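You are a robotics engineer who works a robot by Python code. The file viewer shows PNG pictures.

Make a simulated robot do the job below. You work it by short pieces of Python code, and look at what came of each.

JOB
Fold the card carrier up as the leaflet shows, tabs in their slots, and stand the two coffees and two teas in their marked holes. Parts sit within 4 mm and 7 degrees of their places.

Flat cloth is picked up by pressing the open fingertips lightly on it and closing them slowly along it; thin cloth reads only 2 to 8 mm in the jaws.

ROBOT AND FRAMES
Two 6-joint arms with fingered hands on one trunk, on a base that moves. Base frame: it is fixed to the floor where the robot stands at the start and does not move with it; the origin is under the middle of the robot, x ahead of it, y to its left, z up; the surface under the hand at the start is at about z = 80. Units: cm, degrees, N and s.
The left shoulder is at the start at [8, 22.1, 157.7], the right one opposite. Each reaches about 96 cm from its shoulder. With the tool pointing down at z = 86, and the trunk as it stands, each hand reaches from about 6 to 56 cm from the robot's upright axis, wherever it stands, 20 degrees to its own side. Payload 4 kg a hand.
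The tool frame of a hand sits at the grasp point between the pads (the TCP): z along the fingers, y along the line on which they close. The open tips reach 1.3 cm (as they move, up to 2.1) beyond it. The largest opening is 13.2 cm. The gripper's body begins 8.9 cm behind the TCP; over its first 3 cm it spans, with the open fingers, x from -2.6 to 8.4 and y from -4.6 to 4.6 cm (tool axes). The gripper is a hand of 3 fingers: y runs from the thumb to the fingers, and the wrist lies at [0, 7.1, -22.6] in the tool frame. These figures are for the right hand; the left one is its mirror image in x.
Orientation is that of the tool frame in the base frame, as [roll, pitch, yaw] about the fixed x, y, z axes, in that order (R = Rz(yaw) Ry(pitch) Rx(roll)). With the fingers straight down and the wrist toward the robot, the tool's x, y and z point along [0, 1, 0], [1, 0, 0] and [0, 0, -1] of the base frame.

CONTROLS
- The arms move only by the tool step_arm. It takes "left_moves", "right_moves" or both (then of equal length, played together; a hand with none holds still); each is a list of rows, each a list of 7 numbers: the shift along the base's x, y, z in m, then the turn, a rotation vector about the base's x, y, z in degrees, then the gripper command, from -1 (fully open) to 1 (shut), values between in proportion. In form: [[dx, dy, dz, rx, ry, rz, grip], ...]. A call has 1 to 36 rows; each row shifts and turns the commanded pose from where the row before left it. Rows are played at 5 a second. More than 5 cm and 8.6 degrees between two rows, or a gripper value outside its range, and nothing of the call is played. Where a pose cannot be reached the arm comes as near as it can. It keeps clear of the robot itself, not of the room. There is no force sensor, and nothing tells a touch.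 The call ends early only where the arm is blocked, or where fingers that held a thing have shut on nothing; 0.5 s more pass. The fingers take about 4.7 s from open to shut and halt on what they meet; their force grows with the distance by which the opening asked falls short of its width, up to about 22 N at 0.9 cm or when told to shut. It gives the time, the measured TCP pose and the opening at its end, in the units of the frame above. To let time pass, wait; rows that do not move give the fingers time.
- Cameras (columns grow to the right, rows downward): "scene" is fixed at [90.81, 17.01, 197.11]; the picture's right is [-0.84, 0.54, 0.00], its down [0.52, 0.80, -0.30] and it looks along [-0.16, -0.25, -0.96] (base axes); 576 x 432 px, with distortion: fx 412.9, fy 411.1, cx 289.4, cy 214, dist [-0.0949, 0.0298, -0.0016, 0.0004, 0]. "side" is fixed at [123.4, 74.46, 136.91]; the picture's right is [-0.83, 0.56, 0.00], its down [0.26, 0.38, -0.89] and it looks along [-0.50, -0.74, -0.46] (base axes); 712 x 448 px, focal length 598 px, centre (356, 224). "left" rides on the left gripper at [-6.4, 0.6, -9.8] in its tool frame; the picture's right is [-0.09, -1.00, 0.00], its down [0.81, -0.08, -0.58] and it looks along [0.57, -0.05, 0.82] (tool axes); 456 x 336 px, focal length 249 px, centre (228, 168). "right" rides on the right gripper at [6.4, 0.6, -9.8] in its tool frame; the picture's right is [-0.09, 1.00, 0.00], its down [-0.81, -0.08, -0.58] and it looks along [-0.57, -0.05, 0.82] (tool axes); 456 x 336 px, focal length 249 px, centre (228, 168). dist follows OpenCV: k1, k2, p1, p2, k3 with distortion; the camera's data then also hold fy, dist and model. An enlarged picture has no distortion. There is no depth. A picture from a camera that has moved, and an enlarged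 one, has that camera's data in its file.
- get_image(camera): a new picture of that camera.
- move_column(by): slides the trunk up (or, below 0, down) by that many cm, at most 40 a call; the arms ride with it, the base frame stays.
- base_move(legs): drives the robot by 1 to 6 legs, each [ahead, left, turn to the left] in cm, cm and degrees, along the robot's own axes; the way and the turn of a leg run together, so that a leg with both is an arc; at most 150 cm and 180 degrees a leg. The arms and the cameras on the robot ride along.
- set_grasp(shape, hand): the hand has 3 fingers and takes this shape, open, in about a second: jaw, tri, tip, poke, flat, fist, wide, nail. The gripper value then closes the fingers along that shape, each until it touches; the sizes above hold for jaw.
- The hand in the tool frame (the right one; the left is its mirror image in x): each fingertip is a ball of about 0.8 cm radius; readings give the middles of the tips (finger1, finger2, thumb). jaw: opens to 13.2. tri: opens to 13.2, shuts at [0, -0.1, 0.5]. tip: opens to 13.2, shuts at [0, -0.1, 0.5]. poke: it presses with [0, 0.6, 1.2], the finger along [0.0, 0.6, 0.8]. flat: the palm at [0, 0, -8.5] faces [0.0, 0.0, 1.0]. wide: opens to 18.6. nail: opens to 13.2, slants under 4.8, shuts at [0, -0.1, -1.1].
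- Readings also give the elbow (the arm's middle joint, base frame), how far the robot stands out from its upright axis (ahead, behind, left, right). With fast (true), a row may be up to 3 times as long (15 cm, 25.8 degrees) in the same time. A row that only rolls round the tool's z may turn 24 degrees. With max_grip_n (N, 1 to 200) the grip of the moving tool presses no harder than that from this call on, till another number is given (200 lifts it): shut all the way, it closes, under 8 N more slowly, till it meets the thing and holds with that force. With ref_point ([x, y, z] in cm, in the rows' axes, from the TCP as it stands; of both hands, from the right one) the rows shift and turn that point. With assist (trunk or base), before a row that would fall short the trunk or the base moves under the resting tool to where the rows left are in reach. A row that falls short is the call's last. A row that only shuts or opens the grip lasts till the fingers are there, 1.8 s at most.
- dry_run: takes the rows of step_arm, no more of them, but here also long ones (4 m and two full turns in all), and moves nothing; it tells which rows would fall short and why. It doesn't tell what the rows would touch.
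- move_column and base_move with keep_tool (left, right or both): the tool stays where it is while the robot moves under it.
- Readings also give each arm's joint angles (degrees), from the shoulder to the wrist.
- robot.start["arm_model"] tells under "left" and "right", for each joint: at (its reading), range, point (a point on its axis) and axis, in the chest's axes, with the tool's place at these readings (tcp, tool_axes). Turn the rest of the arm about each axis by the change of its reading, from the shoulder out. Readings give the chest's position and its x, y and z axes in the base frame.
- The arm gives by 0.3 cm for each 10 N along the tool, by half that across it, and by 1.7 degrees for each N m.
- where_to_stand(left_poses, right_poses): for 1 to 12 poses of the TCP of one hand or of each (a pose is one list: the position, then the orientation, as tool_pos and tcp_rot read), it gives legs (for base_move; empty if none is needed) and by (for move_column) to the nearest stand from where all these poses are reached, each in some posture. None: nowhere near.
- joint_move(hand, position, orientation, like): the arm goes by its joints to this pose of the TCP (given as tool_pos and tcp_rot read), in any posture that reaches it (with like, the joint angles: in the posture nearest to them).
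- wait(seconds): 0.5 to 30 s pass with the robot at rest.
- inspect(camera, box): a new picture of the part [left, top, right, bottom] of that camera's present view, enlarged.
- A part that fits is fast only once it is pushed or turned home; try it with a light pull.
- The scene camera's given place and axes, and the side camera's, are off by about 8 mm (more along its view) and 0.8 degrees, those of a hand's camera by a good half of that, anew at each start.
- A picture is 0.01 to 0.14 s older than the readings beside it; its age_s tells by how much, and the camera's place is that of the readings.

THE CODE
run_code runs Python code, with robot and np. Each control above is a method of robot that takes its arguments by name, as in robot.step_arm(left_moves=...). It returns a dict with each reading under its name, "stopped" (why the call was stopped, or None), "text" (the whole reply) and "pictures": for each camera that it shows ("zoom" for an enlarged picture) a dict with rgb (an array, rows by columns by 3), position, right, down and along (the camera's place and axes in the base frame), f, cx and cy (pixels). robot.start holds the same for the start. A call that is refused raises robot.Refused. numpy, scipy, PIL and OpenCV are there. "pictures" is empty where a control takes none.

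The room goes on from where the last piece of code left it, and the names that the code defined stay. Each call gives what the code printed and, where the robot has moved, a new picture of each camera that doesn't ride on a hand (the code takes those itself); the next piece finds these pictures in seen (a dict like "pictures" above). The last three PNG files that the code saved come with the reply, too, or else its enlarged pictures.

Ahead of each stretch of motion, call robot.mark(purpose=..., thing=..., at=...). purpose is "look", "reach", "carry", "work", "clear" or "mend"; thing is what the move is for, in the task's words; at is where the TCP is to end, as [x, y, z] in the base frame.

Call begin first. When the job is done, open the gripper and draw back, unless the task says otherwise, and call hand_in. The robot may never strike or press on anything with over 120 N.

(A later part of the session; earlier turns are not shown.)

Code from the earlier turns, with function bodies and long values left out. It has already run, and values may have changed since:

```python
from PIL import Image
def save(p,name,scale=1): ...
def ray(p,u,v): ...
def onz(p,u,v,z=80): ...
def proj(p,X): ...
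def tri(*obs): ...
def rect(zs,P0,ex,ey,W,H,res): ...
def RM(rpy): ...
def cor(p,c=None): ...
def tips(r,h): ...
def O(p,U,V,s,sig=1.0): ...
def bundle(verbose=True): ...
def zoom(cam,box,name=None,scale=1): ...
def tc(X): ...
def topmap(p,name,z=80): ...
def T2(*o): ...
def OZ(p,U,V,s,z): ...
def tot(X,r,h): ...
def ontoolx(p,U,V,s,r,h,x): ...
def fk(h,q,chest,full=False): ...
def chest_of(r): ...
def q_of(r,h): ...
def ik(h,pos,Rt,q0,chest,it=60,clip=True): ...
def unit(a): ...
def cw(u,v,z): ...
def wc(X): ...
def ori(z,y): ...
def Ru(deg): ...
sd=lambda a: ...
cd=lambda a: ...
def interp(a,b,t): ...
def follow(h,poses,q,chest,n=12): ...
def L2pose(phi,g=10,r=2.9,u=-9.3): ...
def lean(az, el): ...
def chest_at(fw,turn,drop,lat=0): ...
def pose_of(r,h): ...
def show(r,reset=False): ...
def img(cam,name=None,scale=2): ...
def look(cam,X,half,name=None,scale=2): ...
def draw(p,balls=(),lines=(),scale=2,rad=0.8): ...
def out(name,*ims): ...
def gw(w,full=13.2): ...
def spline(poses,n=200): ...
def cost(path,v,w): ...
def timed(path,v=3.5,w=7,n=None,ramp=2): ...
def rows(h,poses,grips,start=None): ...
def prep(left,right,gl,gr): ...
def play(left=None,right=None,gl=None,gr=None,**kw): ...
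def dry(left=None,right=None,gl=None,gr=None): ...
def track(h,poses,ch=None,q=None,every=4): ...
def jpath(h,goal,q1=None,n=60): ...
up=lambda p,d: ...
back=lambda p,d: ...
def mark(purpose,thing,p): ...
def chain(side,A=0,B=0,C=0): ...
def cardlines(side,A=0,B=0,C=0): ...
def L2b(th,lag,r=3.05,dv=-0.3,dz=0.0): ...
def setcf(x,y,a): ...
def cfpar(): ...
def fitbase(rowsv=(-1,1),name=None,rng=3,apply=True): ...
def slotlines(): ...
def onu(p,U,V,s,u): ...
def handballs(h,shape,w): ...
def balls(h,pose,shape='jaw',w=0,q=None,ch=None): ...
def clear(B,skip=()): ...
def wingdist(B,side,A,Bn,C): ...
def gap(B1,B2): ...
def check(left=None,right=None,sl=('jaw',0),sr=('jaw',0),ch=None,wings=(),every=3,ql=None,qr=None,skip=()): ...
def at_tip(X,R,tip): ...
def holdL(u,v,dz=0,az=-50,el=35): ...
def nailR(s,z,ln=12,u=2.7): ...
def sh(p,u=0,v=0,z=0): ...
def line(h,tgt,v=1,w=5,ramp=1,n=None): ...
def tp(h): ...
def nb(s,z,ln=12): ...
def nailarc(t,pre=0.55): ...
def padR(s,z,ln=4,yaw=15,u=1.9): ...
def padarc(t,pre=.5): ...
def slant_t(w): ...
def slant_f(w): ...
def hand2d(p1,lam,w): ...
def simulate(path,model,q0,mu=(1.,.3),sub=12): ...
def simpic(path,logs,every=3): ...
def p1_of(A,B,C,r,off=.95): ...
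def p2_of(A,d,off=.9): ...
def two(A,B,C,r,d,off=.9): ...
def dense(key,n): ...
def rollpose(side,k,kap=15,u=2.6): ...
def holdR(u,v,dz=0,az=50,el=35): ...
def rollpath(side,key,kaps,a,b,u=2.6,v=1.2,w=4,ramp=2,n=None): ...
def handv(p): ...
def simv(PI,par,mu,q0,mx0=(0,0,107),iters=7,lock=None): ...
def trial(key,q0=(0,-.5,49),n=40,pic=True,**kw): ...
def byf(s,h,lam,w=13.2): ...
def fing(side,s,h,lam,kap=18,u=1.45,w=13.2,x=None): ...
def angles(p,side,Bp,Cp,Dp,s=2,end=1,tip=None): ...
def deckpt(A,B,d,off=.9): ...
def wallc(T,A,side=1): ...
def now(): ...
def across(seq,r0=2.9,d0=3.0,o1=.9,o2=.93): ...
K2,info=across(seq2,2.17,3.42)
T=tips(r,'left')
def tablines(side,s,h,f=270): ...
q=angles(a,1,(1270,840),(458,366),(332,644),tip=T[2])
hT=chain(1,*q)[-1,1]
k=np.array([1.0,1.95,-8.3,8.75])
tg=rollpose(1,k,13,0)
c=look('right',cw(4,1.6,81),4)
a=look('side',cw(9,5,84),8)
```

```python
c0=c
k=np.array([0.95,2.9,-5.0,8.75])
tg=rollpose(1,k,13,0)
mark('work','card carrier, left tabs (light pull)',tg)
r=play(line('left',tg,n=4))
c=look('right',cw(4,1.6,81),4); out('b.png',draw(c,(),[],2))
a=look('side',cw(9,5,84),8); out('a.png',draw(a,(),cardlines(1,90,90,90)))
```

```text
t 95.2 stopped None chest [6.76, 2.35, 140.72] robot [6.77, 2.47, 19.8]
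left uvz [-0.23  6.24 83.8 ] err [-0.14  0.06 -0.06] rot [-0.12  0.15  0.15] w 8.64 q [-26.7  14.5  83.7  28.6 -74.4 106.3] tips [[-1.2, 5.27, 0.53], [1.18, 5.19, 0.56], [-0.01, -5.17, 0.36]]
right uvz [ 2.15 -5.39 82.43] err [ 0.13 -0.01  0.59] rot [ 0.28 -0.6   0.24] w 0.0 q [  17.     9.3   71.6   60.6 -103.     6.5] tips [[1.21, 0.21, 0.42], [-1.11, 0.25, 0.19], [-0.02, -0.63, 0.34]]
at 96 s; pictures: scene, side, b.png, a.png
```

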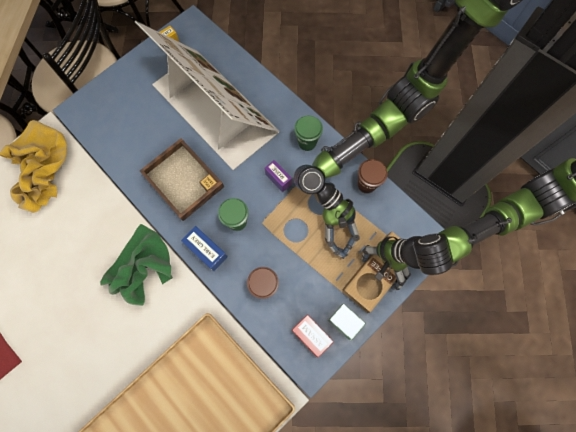

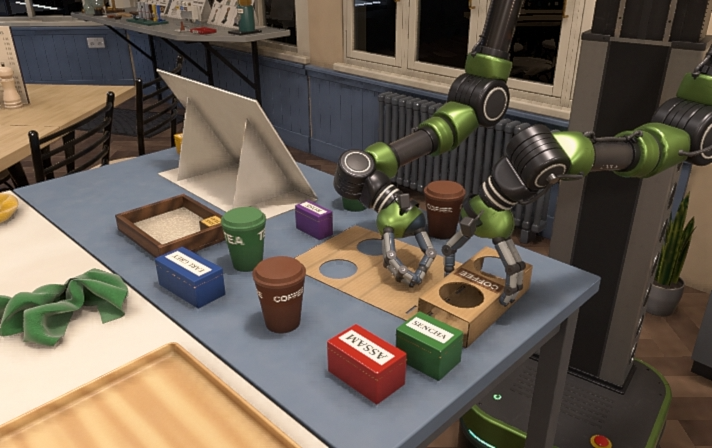

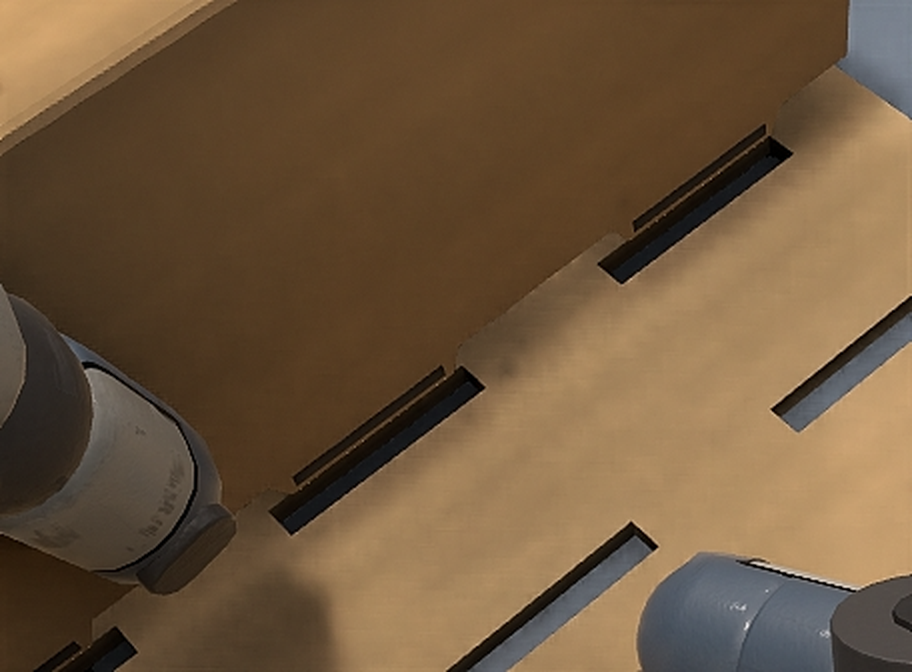

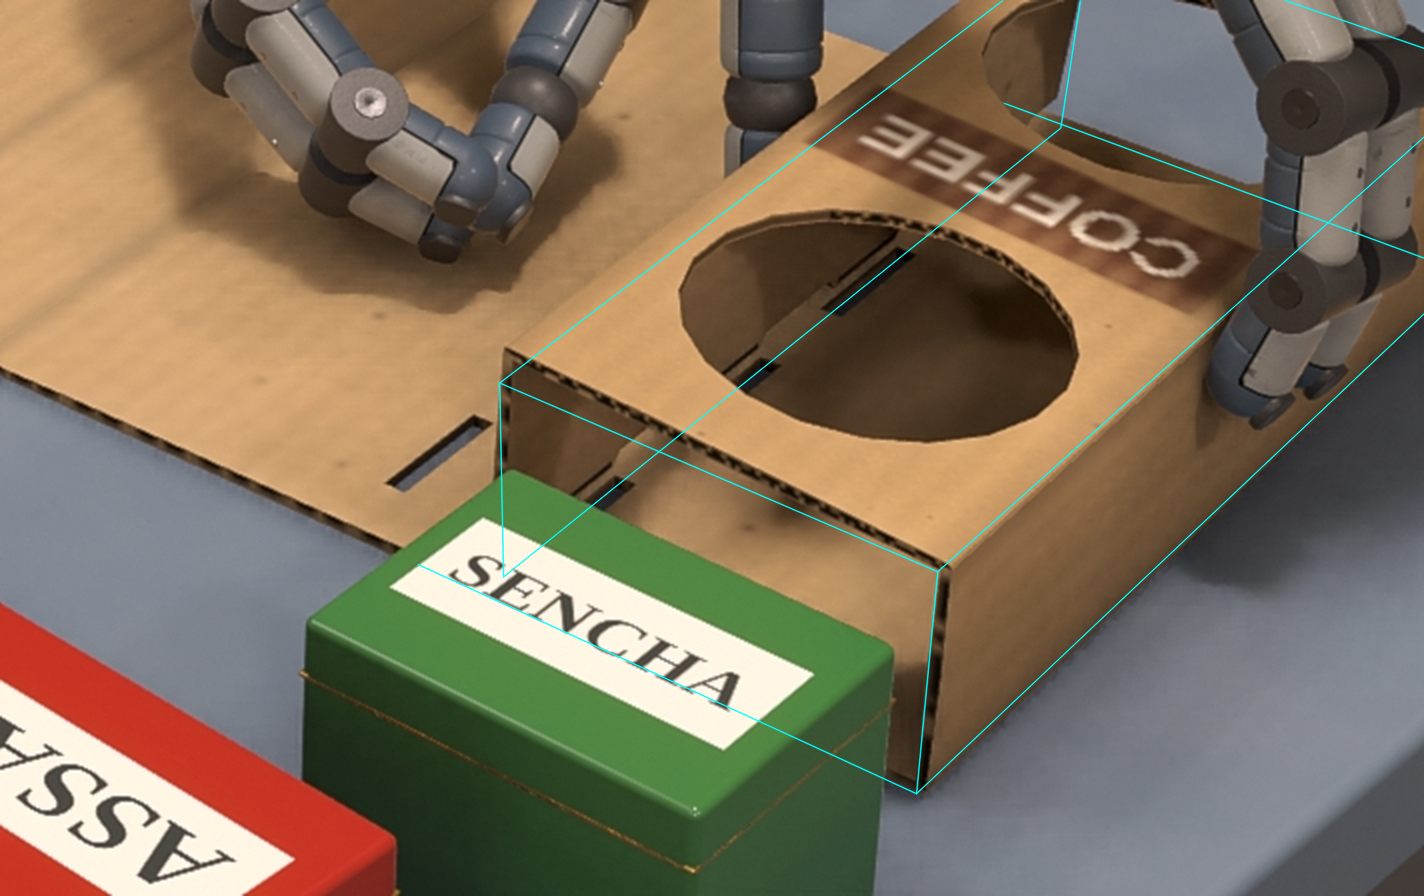

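```python
c=look('right',cw(2.6,1.6,80.5),1.9); out('b.png',draw(c,(),[],3))
a=look('side',cw(0,1.6,80.6),3.6); out('a.png',draw(a,(),tablines(1,1.62,.55,266)))
l=img('left'); out('c.png',draw(l,(),slotlines()))
```

```text
at 96 s; pictures: b.png, a.png, c.png
```

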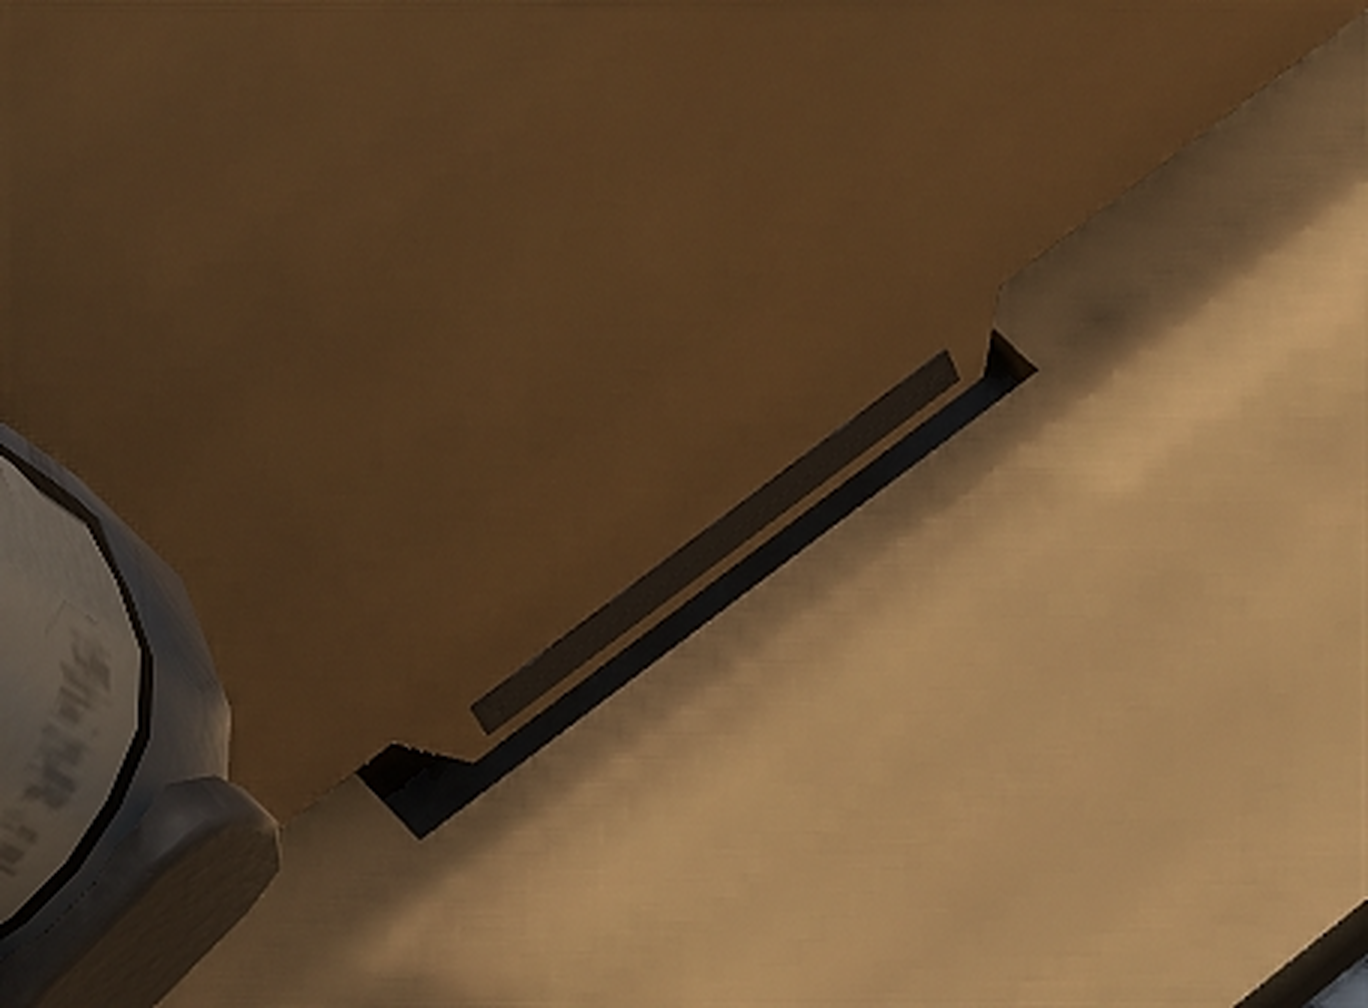

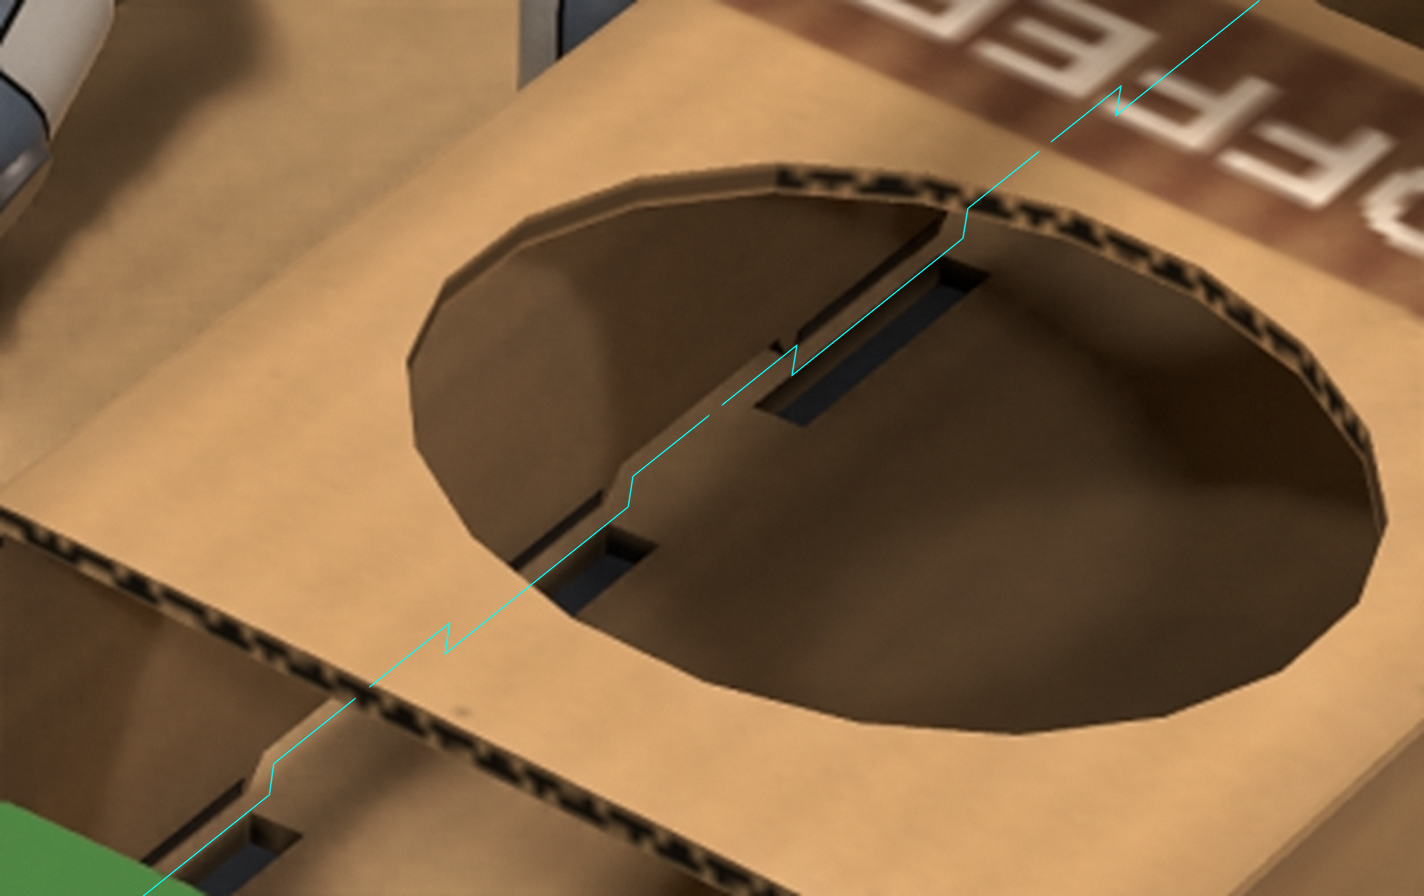

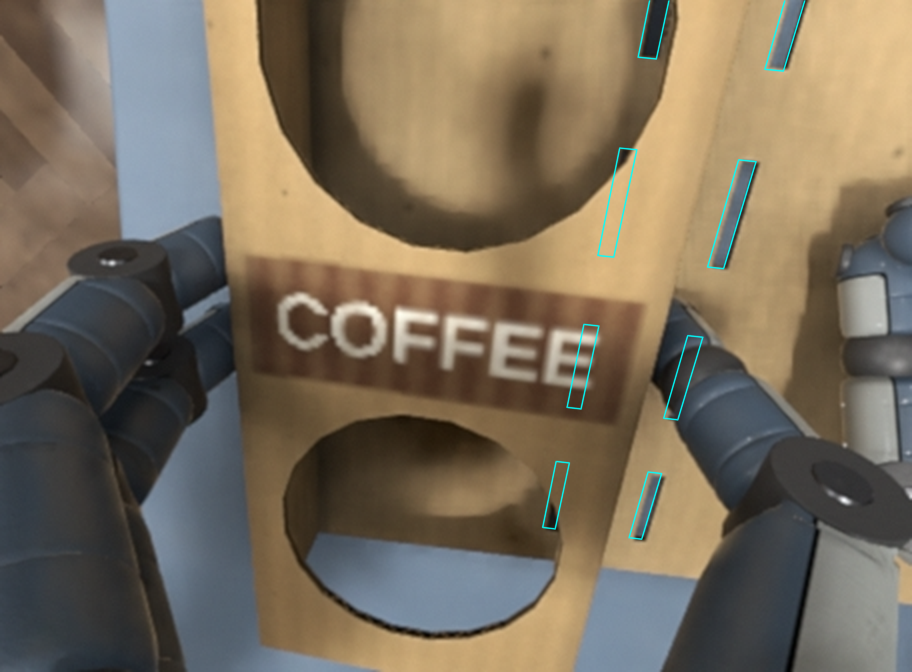

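```python
def pressR(u,v,dz,az=50,el=35,z=84.96):
    R=ori(lean(az,el),[sd(az),-cd(az),0]); return at_tip(cw(u,v,z+.8+dz),R,[-1.2,.45,.43])
kin=np.array([0.9,2.0,-8,8.75]); Lin=rollpose(1,kin,13,0); ch=chest_of(r)
ql,e=ik('left',*Lin,q_of(r,'left'),ch); BL=balls('left',Lin,'jaw',8.8,ql,ch)
for u in (-3,-3.5,-4,-5,-8,5.5,7.5):
    for az in (20,35,50,70,90):
        o=[]
        for el in (25,35,45):
            po=pressR(u,2.1,0,az,el); qq,e=ik('right',*po,q_of(r,'right'),ch); B=balls('right',po,'jaw',0,qq,ch)
            o.append(f"el{el} e{e:.1f} q5 {qq[4]:.0f} gap {gap(B,BL):.1f} cl {min(clear(B).values()):.1f}")
        print(u,az,' | '.join(o))
```

```text
-3 20 el25 e0.0 q5 -56 gap -1.2 cl 1.0 | el35 e0.0 q5 -62 gap -1.6 cl 4.4 | el45 e0.0 q5 -70 gap -2.1 cl 7.5
-3 35 el25 e0.0 q5 -78 gap -1.7 cl 1.1 | el35 e0.0 q5 -81 gap -2.0 cl 4.4 | el45 e0.0 q5 -86 gap -1.6 cl 7.5
-3 50 el25 e0.0 q5 -97 gap -2.0 cl 2.6 | el35 e0.0 q5 -98 gap -1.5 cl 5.3 | el45 e0.0 q5 -101 gap -1.4 cl 7.5
-3 70 el25 e0.2 q5 -115 gap -1.8 cl 5.0 | el35 e0.6 q5 -115 gap -2.0 cl 6.9 | el45 e1.6 q5 -115 gap -1.8 cl 8.4
-3 90 el25 e9.0 q5 -115 gap -1.3 cl 8.3 | el35 e9.6 q5 -115 gap -1.2 cl 9.2 | el45 e10.3 q5 -115 gap -1.0 cl 10.3
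-3.5 20 el25 e0.0 q5 -56 gap -0.8 cl 1.0 | el35 e0.0 q5 -62 gap -1.1 cl 4.4 | el45 e0.0 q5 -70 gap -1.6 cl 7.4
-3.5 35 el25 e0.0 q5 -78 gap -1.2 cl 1.0 | el35 e0.0 q5 -81 gap -1.6 cl 4.3 | el45 e0.0 q5 -86 gap -1.7 cl 7.3
-3.5 50 el25 e0.0 q5 -97 gap -1.6 cl 2.2 | el35 e0.0 q5 -98 gap -1.6 cl 5.0 | el45 e0.0 q5 -101 gap -1.6 cl 7.2
-3.5 70 el25 e0.3 q5 -115 gap -1.7 cl 4.8 | el35 e0.7 q5 -115 gap -1.7 cl 6.5 | el45 e1.7 q5 -115 gap -1.7 cl 8.0
-3.5 90 el25 e9.3 q5 -115 gap -1.7 cl 7.8 | el35 e9.8 q5 -115 gap -1.6 cl 8.7 | el45 e10.5 q5 -115 gap -1.3 cl 9.9
-4 20 el25 e0.0 q5 -56 gap -0.3 cl 1.0 | el35 e0.0 q5 -62 gap -0.6 cl 4.3 | el45 e0.0 q5 -69 gap -1.1 cl 7.3
-4 35 el25 e0.0 q5 -78 gap -0.7 cl 1.0 | el35 e0.0 q5 -81 gap -1.1 cl 4.1 | el45 e0.0 q5 -86 gap -1.4 cl 7.0
-4 50 el25 e0.0 q5 -97 gap -1.2 cl 1.9 | el35 e0.0 q5 -98 gap -1.3 cl 4.6 | el45 e0.0 q5 -101 gap -1.5 cl 6.9
-4 70 el25 e0.4 q5 -115 gap -1.6 cl 4.5 | el35 e0.8 q5 -115 gap -1.6 cl 6.0 | el45 e1.8 q5 -115 gap -1.3 cl 7.6
-4 90 el25 e9.5 q5 -115 gap -1.8 cl 7.3 | el35 e10.1 q5 -115 gap -1.7 cl 8.3 | el45 e10.7 q5 -115 gap -1.3 cl 9.5
-5 20 el25 e0.0 q5 -56 gap 0.7 cl 1.0 | el35 e0.0 q5 -61 gap 0.3 cl 4.2 | el45 e0.0 q5 -69 gap -0.1 cl 7.1
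-5 35 el25 e0.0 q5 -78 gap 0.3 cl 0.8 | el35 e0.0 q5 -81 gap -0.1 cl 3.7 | el45 e0.0 q5 -86 gap -0.5 cl 6.6
-5 50 el25 e0.0 q5 -97 gap -0.2 cl 1.2 | el35 e0.0 q5 -98 gap -0.4 cl 4.1 | el45 e0.0 q5 -101 gap -0.7 cl 6.3
-5 70 el25 e0.6 q5 -115 gap -0.8 cl 3.7 | el35 e1.0 q5 -115 gap -0.9 cl 5.2 | el45 e2.0 q5 -115 gap -1.5 cl 6.9
-5 90 el25 e10.0 q5 -115 gap -1.5 cl 6.4 | el35 e10.5 q5 -115 gap -1.8 cl 7.5 | el45 e11.1 q5 -115 gap -1.9 cl 8.8
-8 20 el25 e0.0 q5 -54 gap 3.2 cl 1.4 | el35 e0.0 q5 -60 gap 3.2 cl 4.3 | el45 e0.0 q5 -68 gap 2.4 cl 6.7
-8 35 el25 e0.0 q5 -78 gap 3.2 cl 0.3 | el35 e0.0 q5 -81 gap 2.8 cl 3.1 | el45 e0.0 q5 -86 gap 2.5 cl 5.7
-8 50 el25 e0.0 q5 -97 gap 2.8 cl 0.0 | el35 e0.0 q5 -99 gap 2.5 cl 2.8 | el45 e0.0 q5 -101 gap 2.0 cl 5.1
-8 70 el25 e1.2 q5 -115 gap 2.0 cl 1.4 | el35 e1.5 q5 -115 gap 1.6 cl 2.9 | el45 e2.4 q5 -115 gap 1.1 cl 4.9
-8 90 el25 e11.3 q5 -115 gap 0.7 cl 3.8 | el35 e11.6 q5 -115 gap 0.3 cl 5.1 | el45 e12.1 q5 -115 gap 0.1 cl 6.7
5.5 20 el25 e0.0 q5 -58 gap -2.0 cl 2.7 | el35 e0.0 q5 -64 gap -3.7 cl 5.8 | el45 e0.0 q5 -71 gap -4.3 cl 5.8
5.5 35 el25 e0.0 q5 -78 gap -1.9 cl 3.7 | el35 e0.0 q5 -81 gap -1.7 cl 6.2 | el45 e0.0 q5 -86 gap -2.4 cl 5.8
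5.5 50 el25 e0.0 q5 -95 gap -1.4 cl 5.3 | el35 e0.0 q5 -96 gap -1.1 cl 6.3 | el45 e0.0 q5 -99 gap -0.7 cl 5.9
5.5 70 el25 e0.0 q5 -111 gap -0.9 cl 6.3 | el35 e0.0 q5 -112 gap -0.5 cl 6.0 | el45 e0.0 q5 -114 gap -0.1 cl 5.6
5.5 90 el25 e1.6 q5 -115 gap 0.6 cl 5.1 | el35 e1.3 q5 -115 gap 0.5 cl 5.6 | el45 e3.9 q5 -115 gap 0.4 cl 5.5
7.5 20 el25 e0.0 q5 -58 gap -2.7 cl 2.9 | el35 e0.0 q5 -64 gap -3.9 cl 4.4 | el45 e0.0 q5 -71 gap -3.1 cl 4.0
7.5 35 el25 e0.0 q5 -78 gap -1.1 cl 3.9 | el35 e0.0 q5 -81 gap -1.5 cl 4.4 | el45 e0.0 q5 -85 gap -1.6 cl 4.0
7.5 50 el25 e0.0 q5 -94 gap 0.1 cl 4.8 | el35 e0.0 q5 -96 gap 0.6 cl 4.5 | el45 e0.0 q5 -99 gap 0.4 cl 4.2
7.5 70 el25 e0.0 q5 -109 gap 1.1 cl 4.7 | el35 e0.0 q5 -111 gap 1.4 cl 4.4 | el45 e0.0 q5 -112 gap 1.8 cl 4.1
7.5 90 el25 e2.8 q5 -115 gap 2.2 cl 3.6 | el35 e1.4 q5 -115 gap 2.3 cl 3.9 | el45 e0.0 q5 -115 gap 2.3 cl 3.9
at 96 s; pictures: none, as the robot has not moved
```

```python
k=np.array([0.85,2.2,-7.6,8.75])
tg=rollpose(1,k,13,0)
mark('work','card carrier, left tabs',tg)
r=play(line('left',tg,n=4))
c=look('right',cw(4,1.6,81),4); out('b.png',draw(c,(),[],2))
```

```text
t 97.1 stopped None chest [6.74, 2.32, 140.72] robot [6.77, 2.47, 19.8]
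left uvz [-0.21  5.93 83.51] err [-0.13 -0.1   0.12] rot [-0.08  0.49  0.25] w 8.77 q [-28.   15.4  82.2  25.8 -74.6 107.6] tips [[-1.2, 5.27, 0.53], [1.18, 5.19, 0.56], [0.02, -5.23, 0.43]]
right uvz [ 2.14 -5.39 82.4 ] err [ 0.12 -0.    0.56] rot [ 0.28 -0.6   0.34] w 0.0 q [  17.     9.4   71.5   60.6 -103.     6.5] tips [[1.21, 0.21, 0.42], [-1.11, 0.25, 0.19], [-0.02, -0.63, 0.34]]
at 97 s; pictures: scene, side, b.png
```

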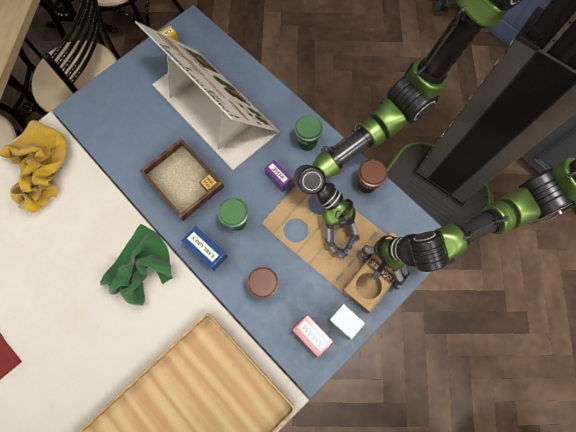

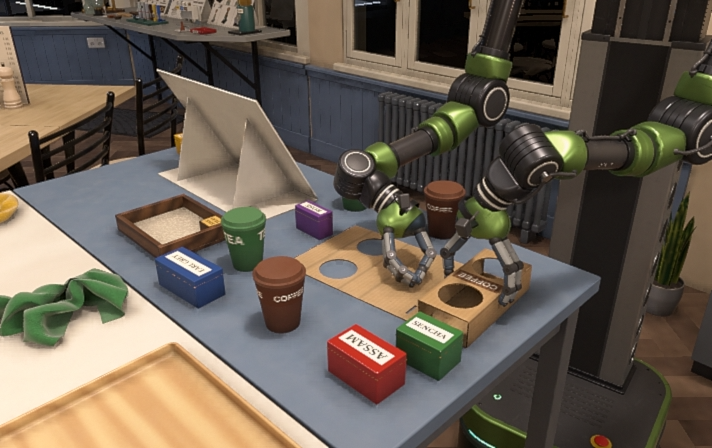

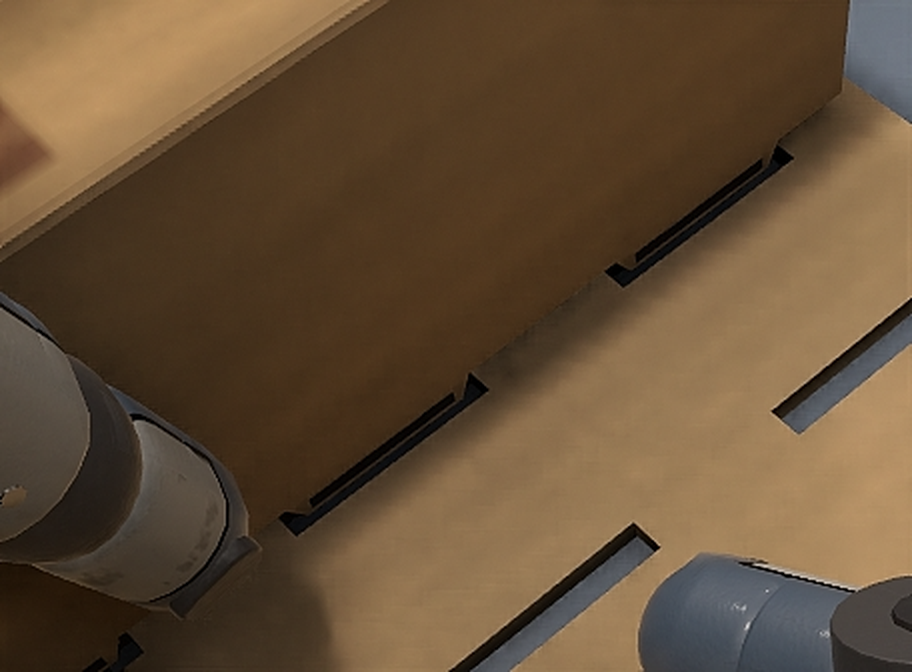

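```python
c2=look('right',cw(2.6,1.6,80.5),1.9); out('b.png',draw(c2,(),slotlines(),3))
a=look('side',cw(0,1.6,80.6),3.6); 
im=draw(a,(),slotlines()); out('a.png',np.clip((im/255.)**.7*255,0,255).astype(np.uint8))
print(onu(c0,838,103,2,10.35),onu(c,843,90,2,10.35), wc(cor(c)['position']))
```

```text
[10.35  1.66 80.2 ] [10.35  1.61 80.45] [-0.17 -9.57 92.99]
at 97 s; pictures: b.png, a.png
```

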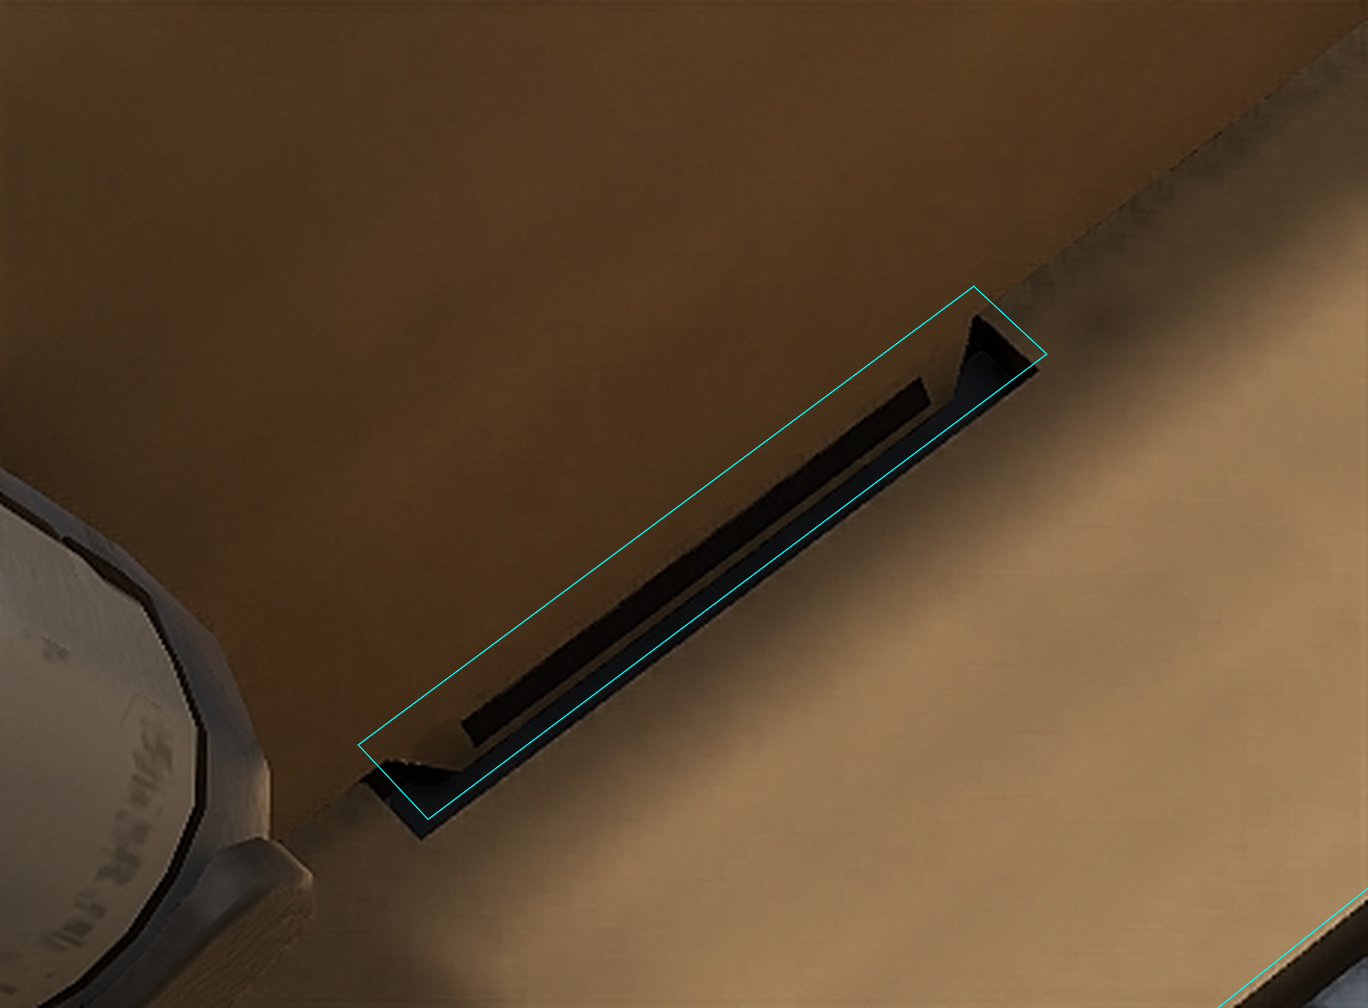

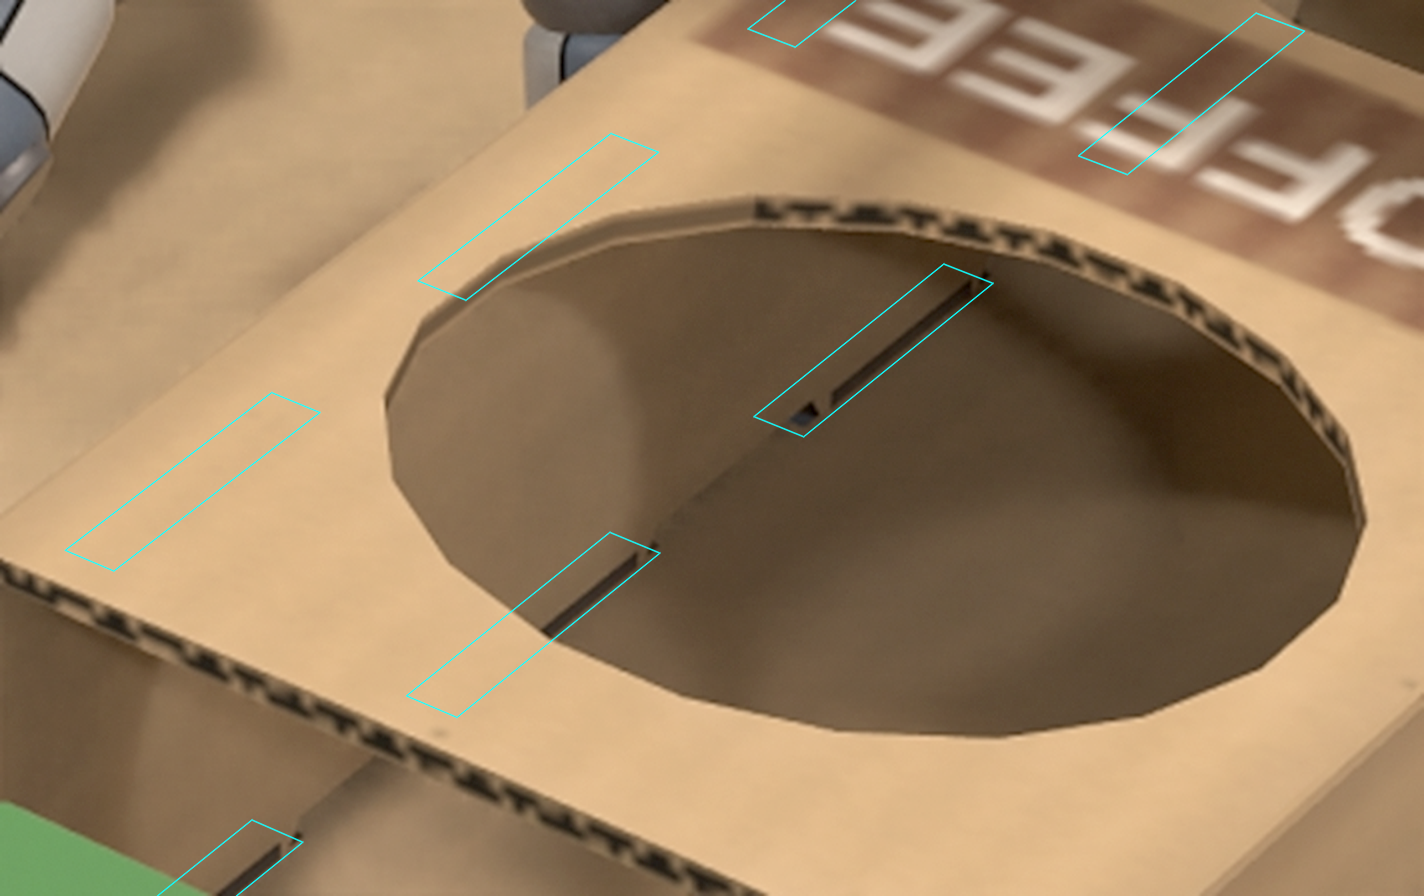

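```python
k1=rollpose(1,[0.85,1.9,-9,8.75],13,0); k2=rollpose(1,[0.9,1.25,-12,8.75],13,0)
L_=line('left',k1,n=2)+[k1]*3+[interp(k1,k2,t) for t in (.3,.65,1)]+[k2]*2
G=[gw(8.75)]*3+[gw(8.0)]*7
check(L_[-1:],None,sl=('jaw',8.8))
r=play(L_,gl=G)
c=look('right',cw(4,1.6,81),4); out('b.png',draw(c,(),[],2))
a=look('side',cw(9,5,84),8); out('a.png',draw(a,tips(r,'left'),cardlines(1,90,90,90)))
print(wc(tips(r,'left')))
```

```text
0 l [-0.1  6.  82.8] q[-30  17  78  21 -74 108] e0.0 sencha 11.3 low 80.5 |  gap 2.9
max dq 0
t 99.6 stopped None chest [6.67, 2.45, 140.63] robot [6.77, 2.47, 19.8]
left uvz [-0.12  5.87 83.17] err [-0.04 -0.11  0.33] rot [-0.87  0.35  0.37] w 8.58 q [-29.7  16.6  80.2  22.  -74.7 109.1] tips [[-1.2, 5.27, 0.53], [1.21, 5.23, 0.47], [0.03, -5.21, 0.38]]
right uvz [ 2.13 -5.4  82.41] err [ 0.11 -0.01  0.57] rot [ 0.25 -0.64  0.25] w 0.0 q [  17.     9.5   71.3   60.6 -102.9    6.4] tips [[1.21, 0.21, 0.42], [-1.11, 0.25, 0.19], [-0.02, -0.63, 0.34]]
[[ 1.14 11.1  83.94]
 [-1.23 11.14 83.47]
 [-0.04  0.84 81.79]]
at 100 s; pictures: scene, side, b.png, a.png
```

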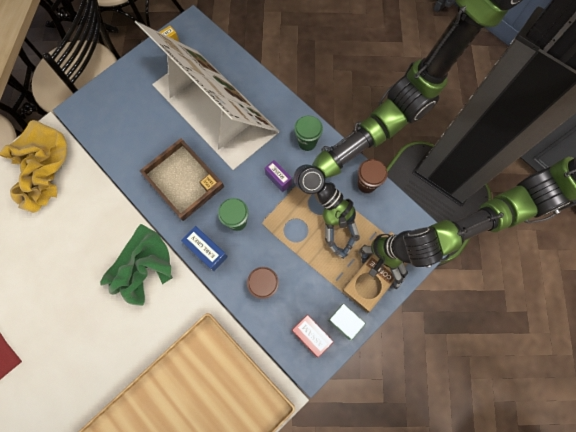

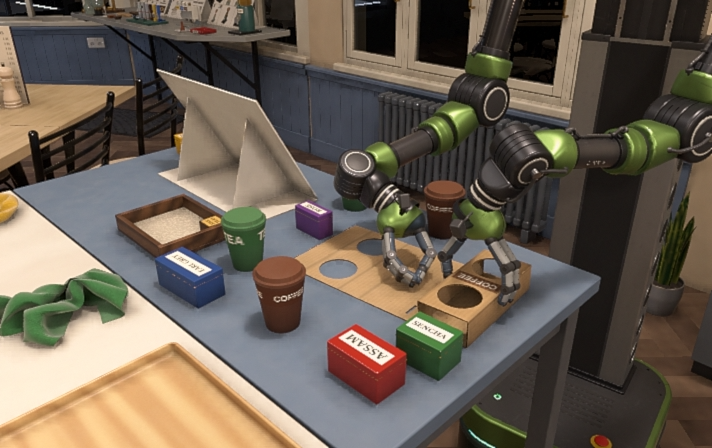

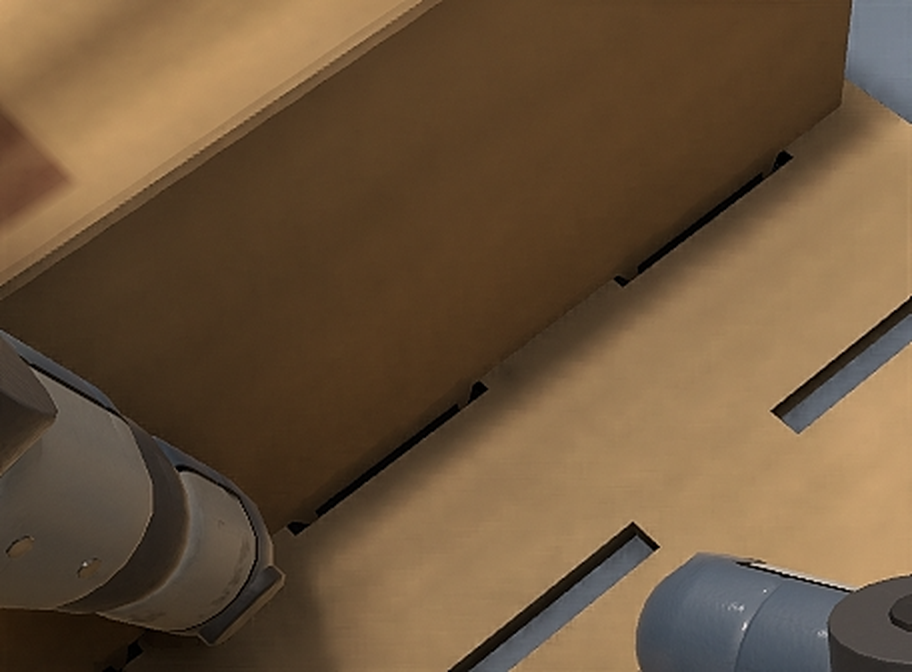

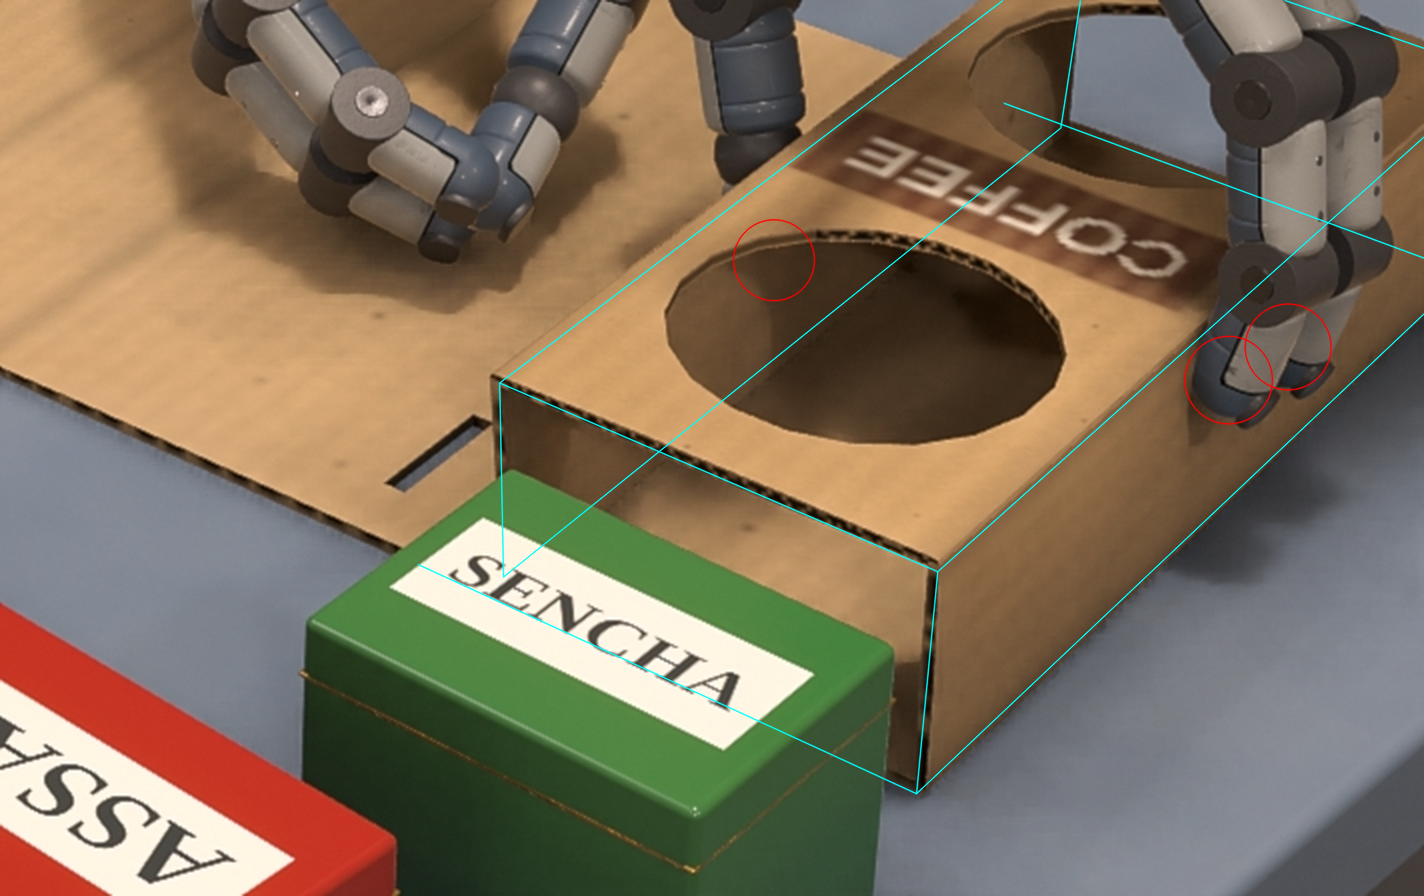

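```python
c0=c;a0=a
tg=rollpose(1,[0.95,1.97,-8.5,8.75],13,0)
mark('work','card carrier, left tabs (light pull)',tg)
r=play(line('left',tg,n=4))
c=look('right',cw(4,1.6,81),4); out('b.png',draw(c,(),[],2))
a=look('side',cw(9,5,84),8); out('a.png',draw(a,tips(r,'left'),cardlines(1,90,90,90)))
print(wc(tips(r,'left')))
```

```text
t 100.9 stopped None chest [6.7, 2.3, 140.61] robot [6.78, 2.47, 19.8]
left uvz [-0.17  5.96 83.2 ] err [-0.09 -0.15 -0.05] rot [0.29 0.45 0.34] w 8.59 q [-28.6  15.7  81.5  24.4 -74.5 108.1] tips [[-1.2, 5.27, 0.53], [1.21, 5.19, 0.53], [0.03, -5.21, 0.38]]
right uvz [ 2.09 -5.39 82.24] err [0.07 0.   0.4 ] rot [ 0.28 -0.6   0.34] w 0.0 q [  17.1    9.4   71.4   60.6 -103.     6.5] tips [[1.21, 0.21, 0.42], [-1.21, 0.1, 0.36], [-0.02, -0.63, 0.34]]
[[ 1.09 11.21 83.75]
 [-1.26 11.2  83.22]
 [-0.09  0.87 82.03]]
at 101 s; pictures: scene, side, b.png, a.png
```

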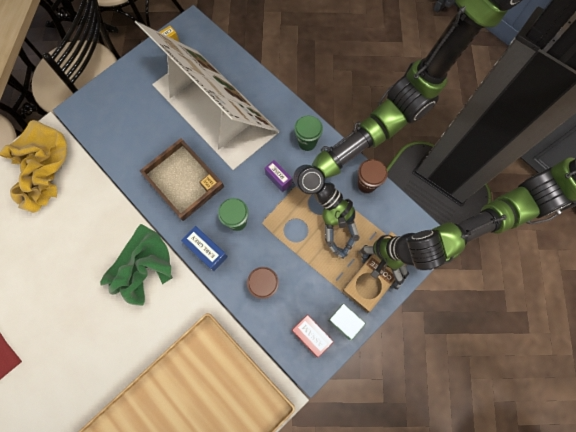

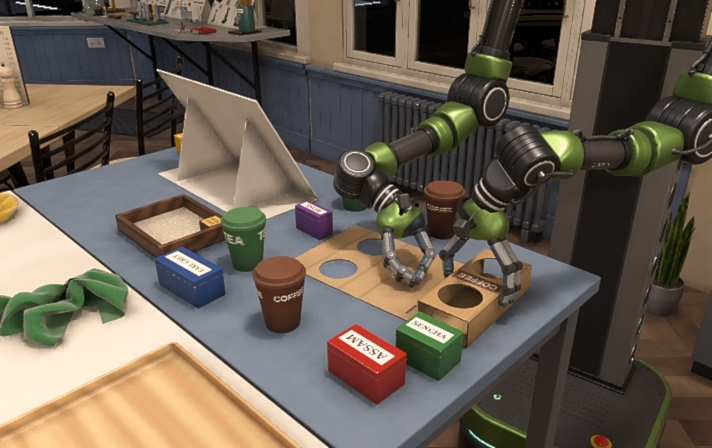

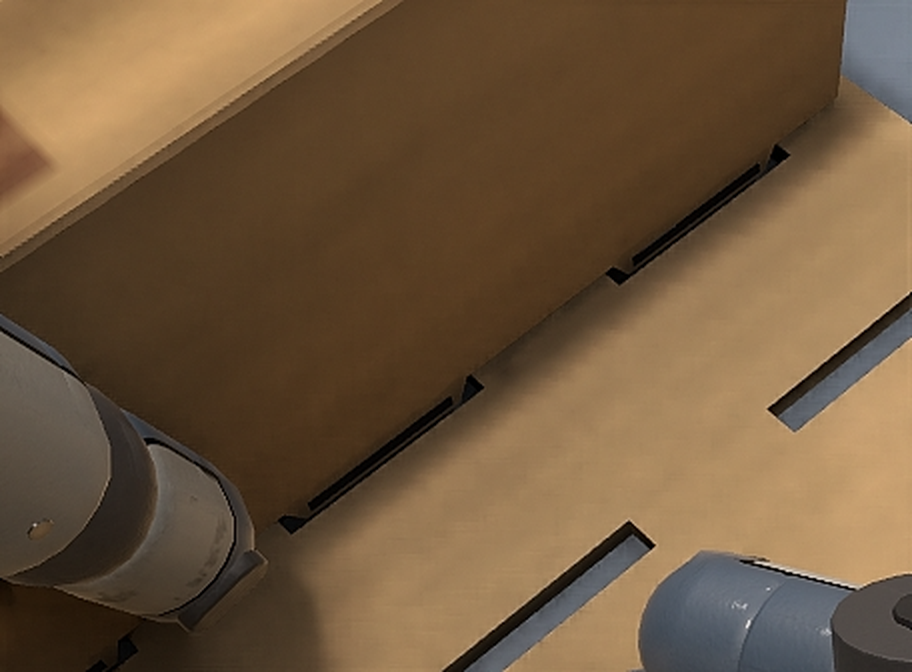

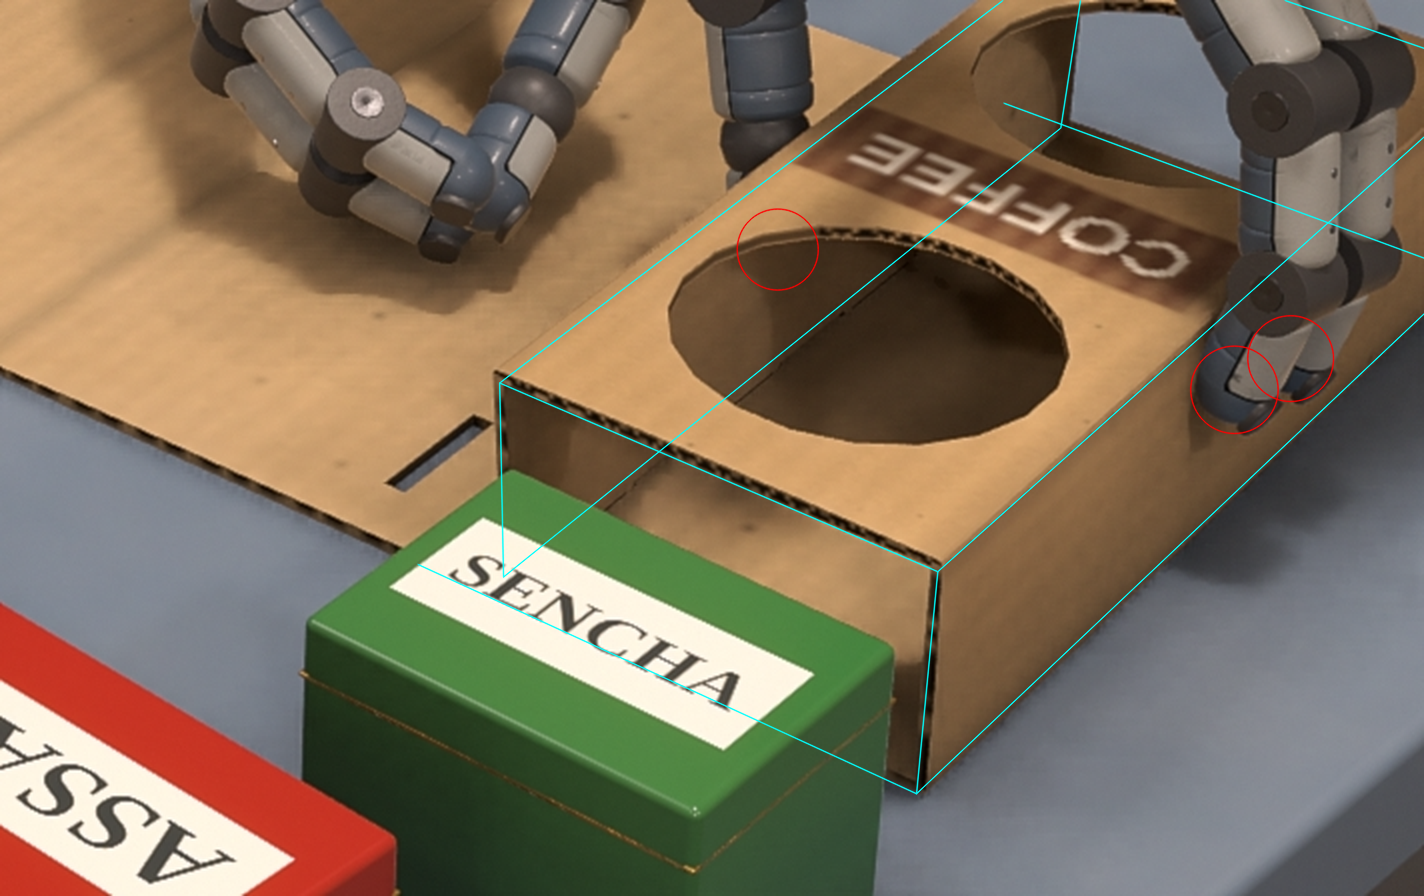

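```python
def snap():
    return [look('right',cw(2.6,1.6,80.5),1.9)['rgb'],zoom('side',[400,285,460,323])['rgb']]
s0=snap()
tg=rollpose(1,[0.95,2.17,-7.8,8.75],13,0)
r=play(line('left',tg,n=2))
s1=snap()
Image.fromarray(np.vstack([np.hstack([np.pad(s[0],((0,112),(0,0),(0,0))),s[1]]) for s in (s0,s1)])).save('a.png')
print(wc(tips(r,'left')))
```

```text
t 102.5 stopped None chest [6.75, 2.3, 140.61] robot [6.77, 2.47, 19.8]
left uvz [-0.19  6.05 83.44] err [-0.1  -0.08  0.06] rot [0.5  0.46 0.33] w 8.59 q [-28.3  15.5  82.   25.  -74.7 107.9] tips [[-1.29, 5.23, 0.48], [1.21, 5.19, 0.53], [-0.04, -5.29, 0.35]]
right uvz [ 2.1  -5.37 82.22] err [0.09 0.02 0.38] rot [ 0.28 -0.6   0.34] w 0.0 q [  17.     9.4   71.5   60.7 -103.     6.5] tips [[1.21, 0.21, 0.42], [-1.21, 0.1, 0.36], [-0.02, -0.63, 0.34]]
[[ 1.15 11.26 84.01]
 [-1.28 11.29 83.42]
 [-0.05  0.86 82.35]]
at 102 s; pictures: scene, side, a.png
```

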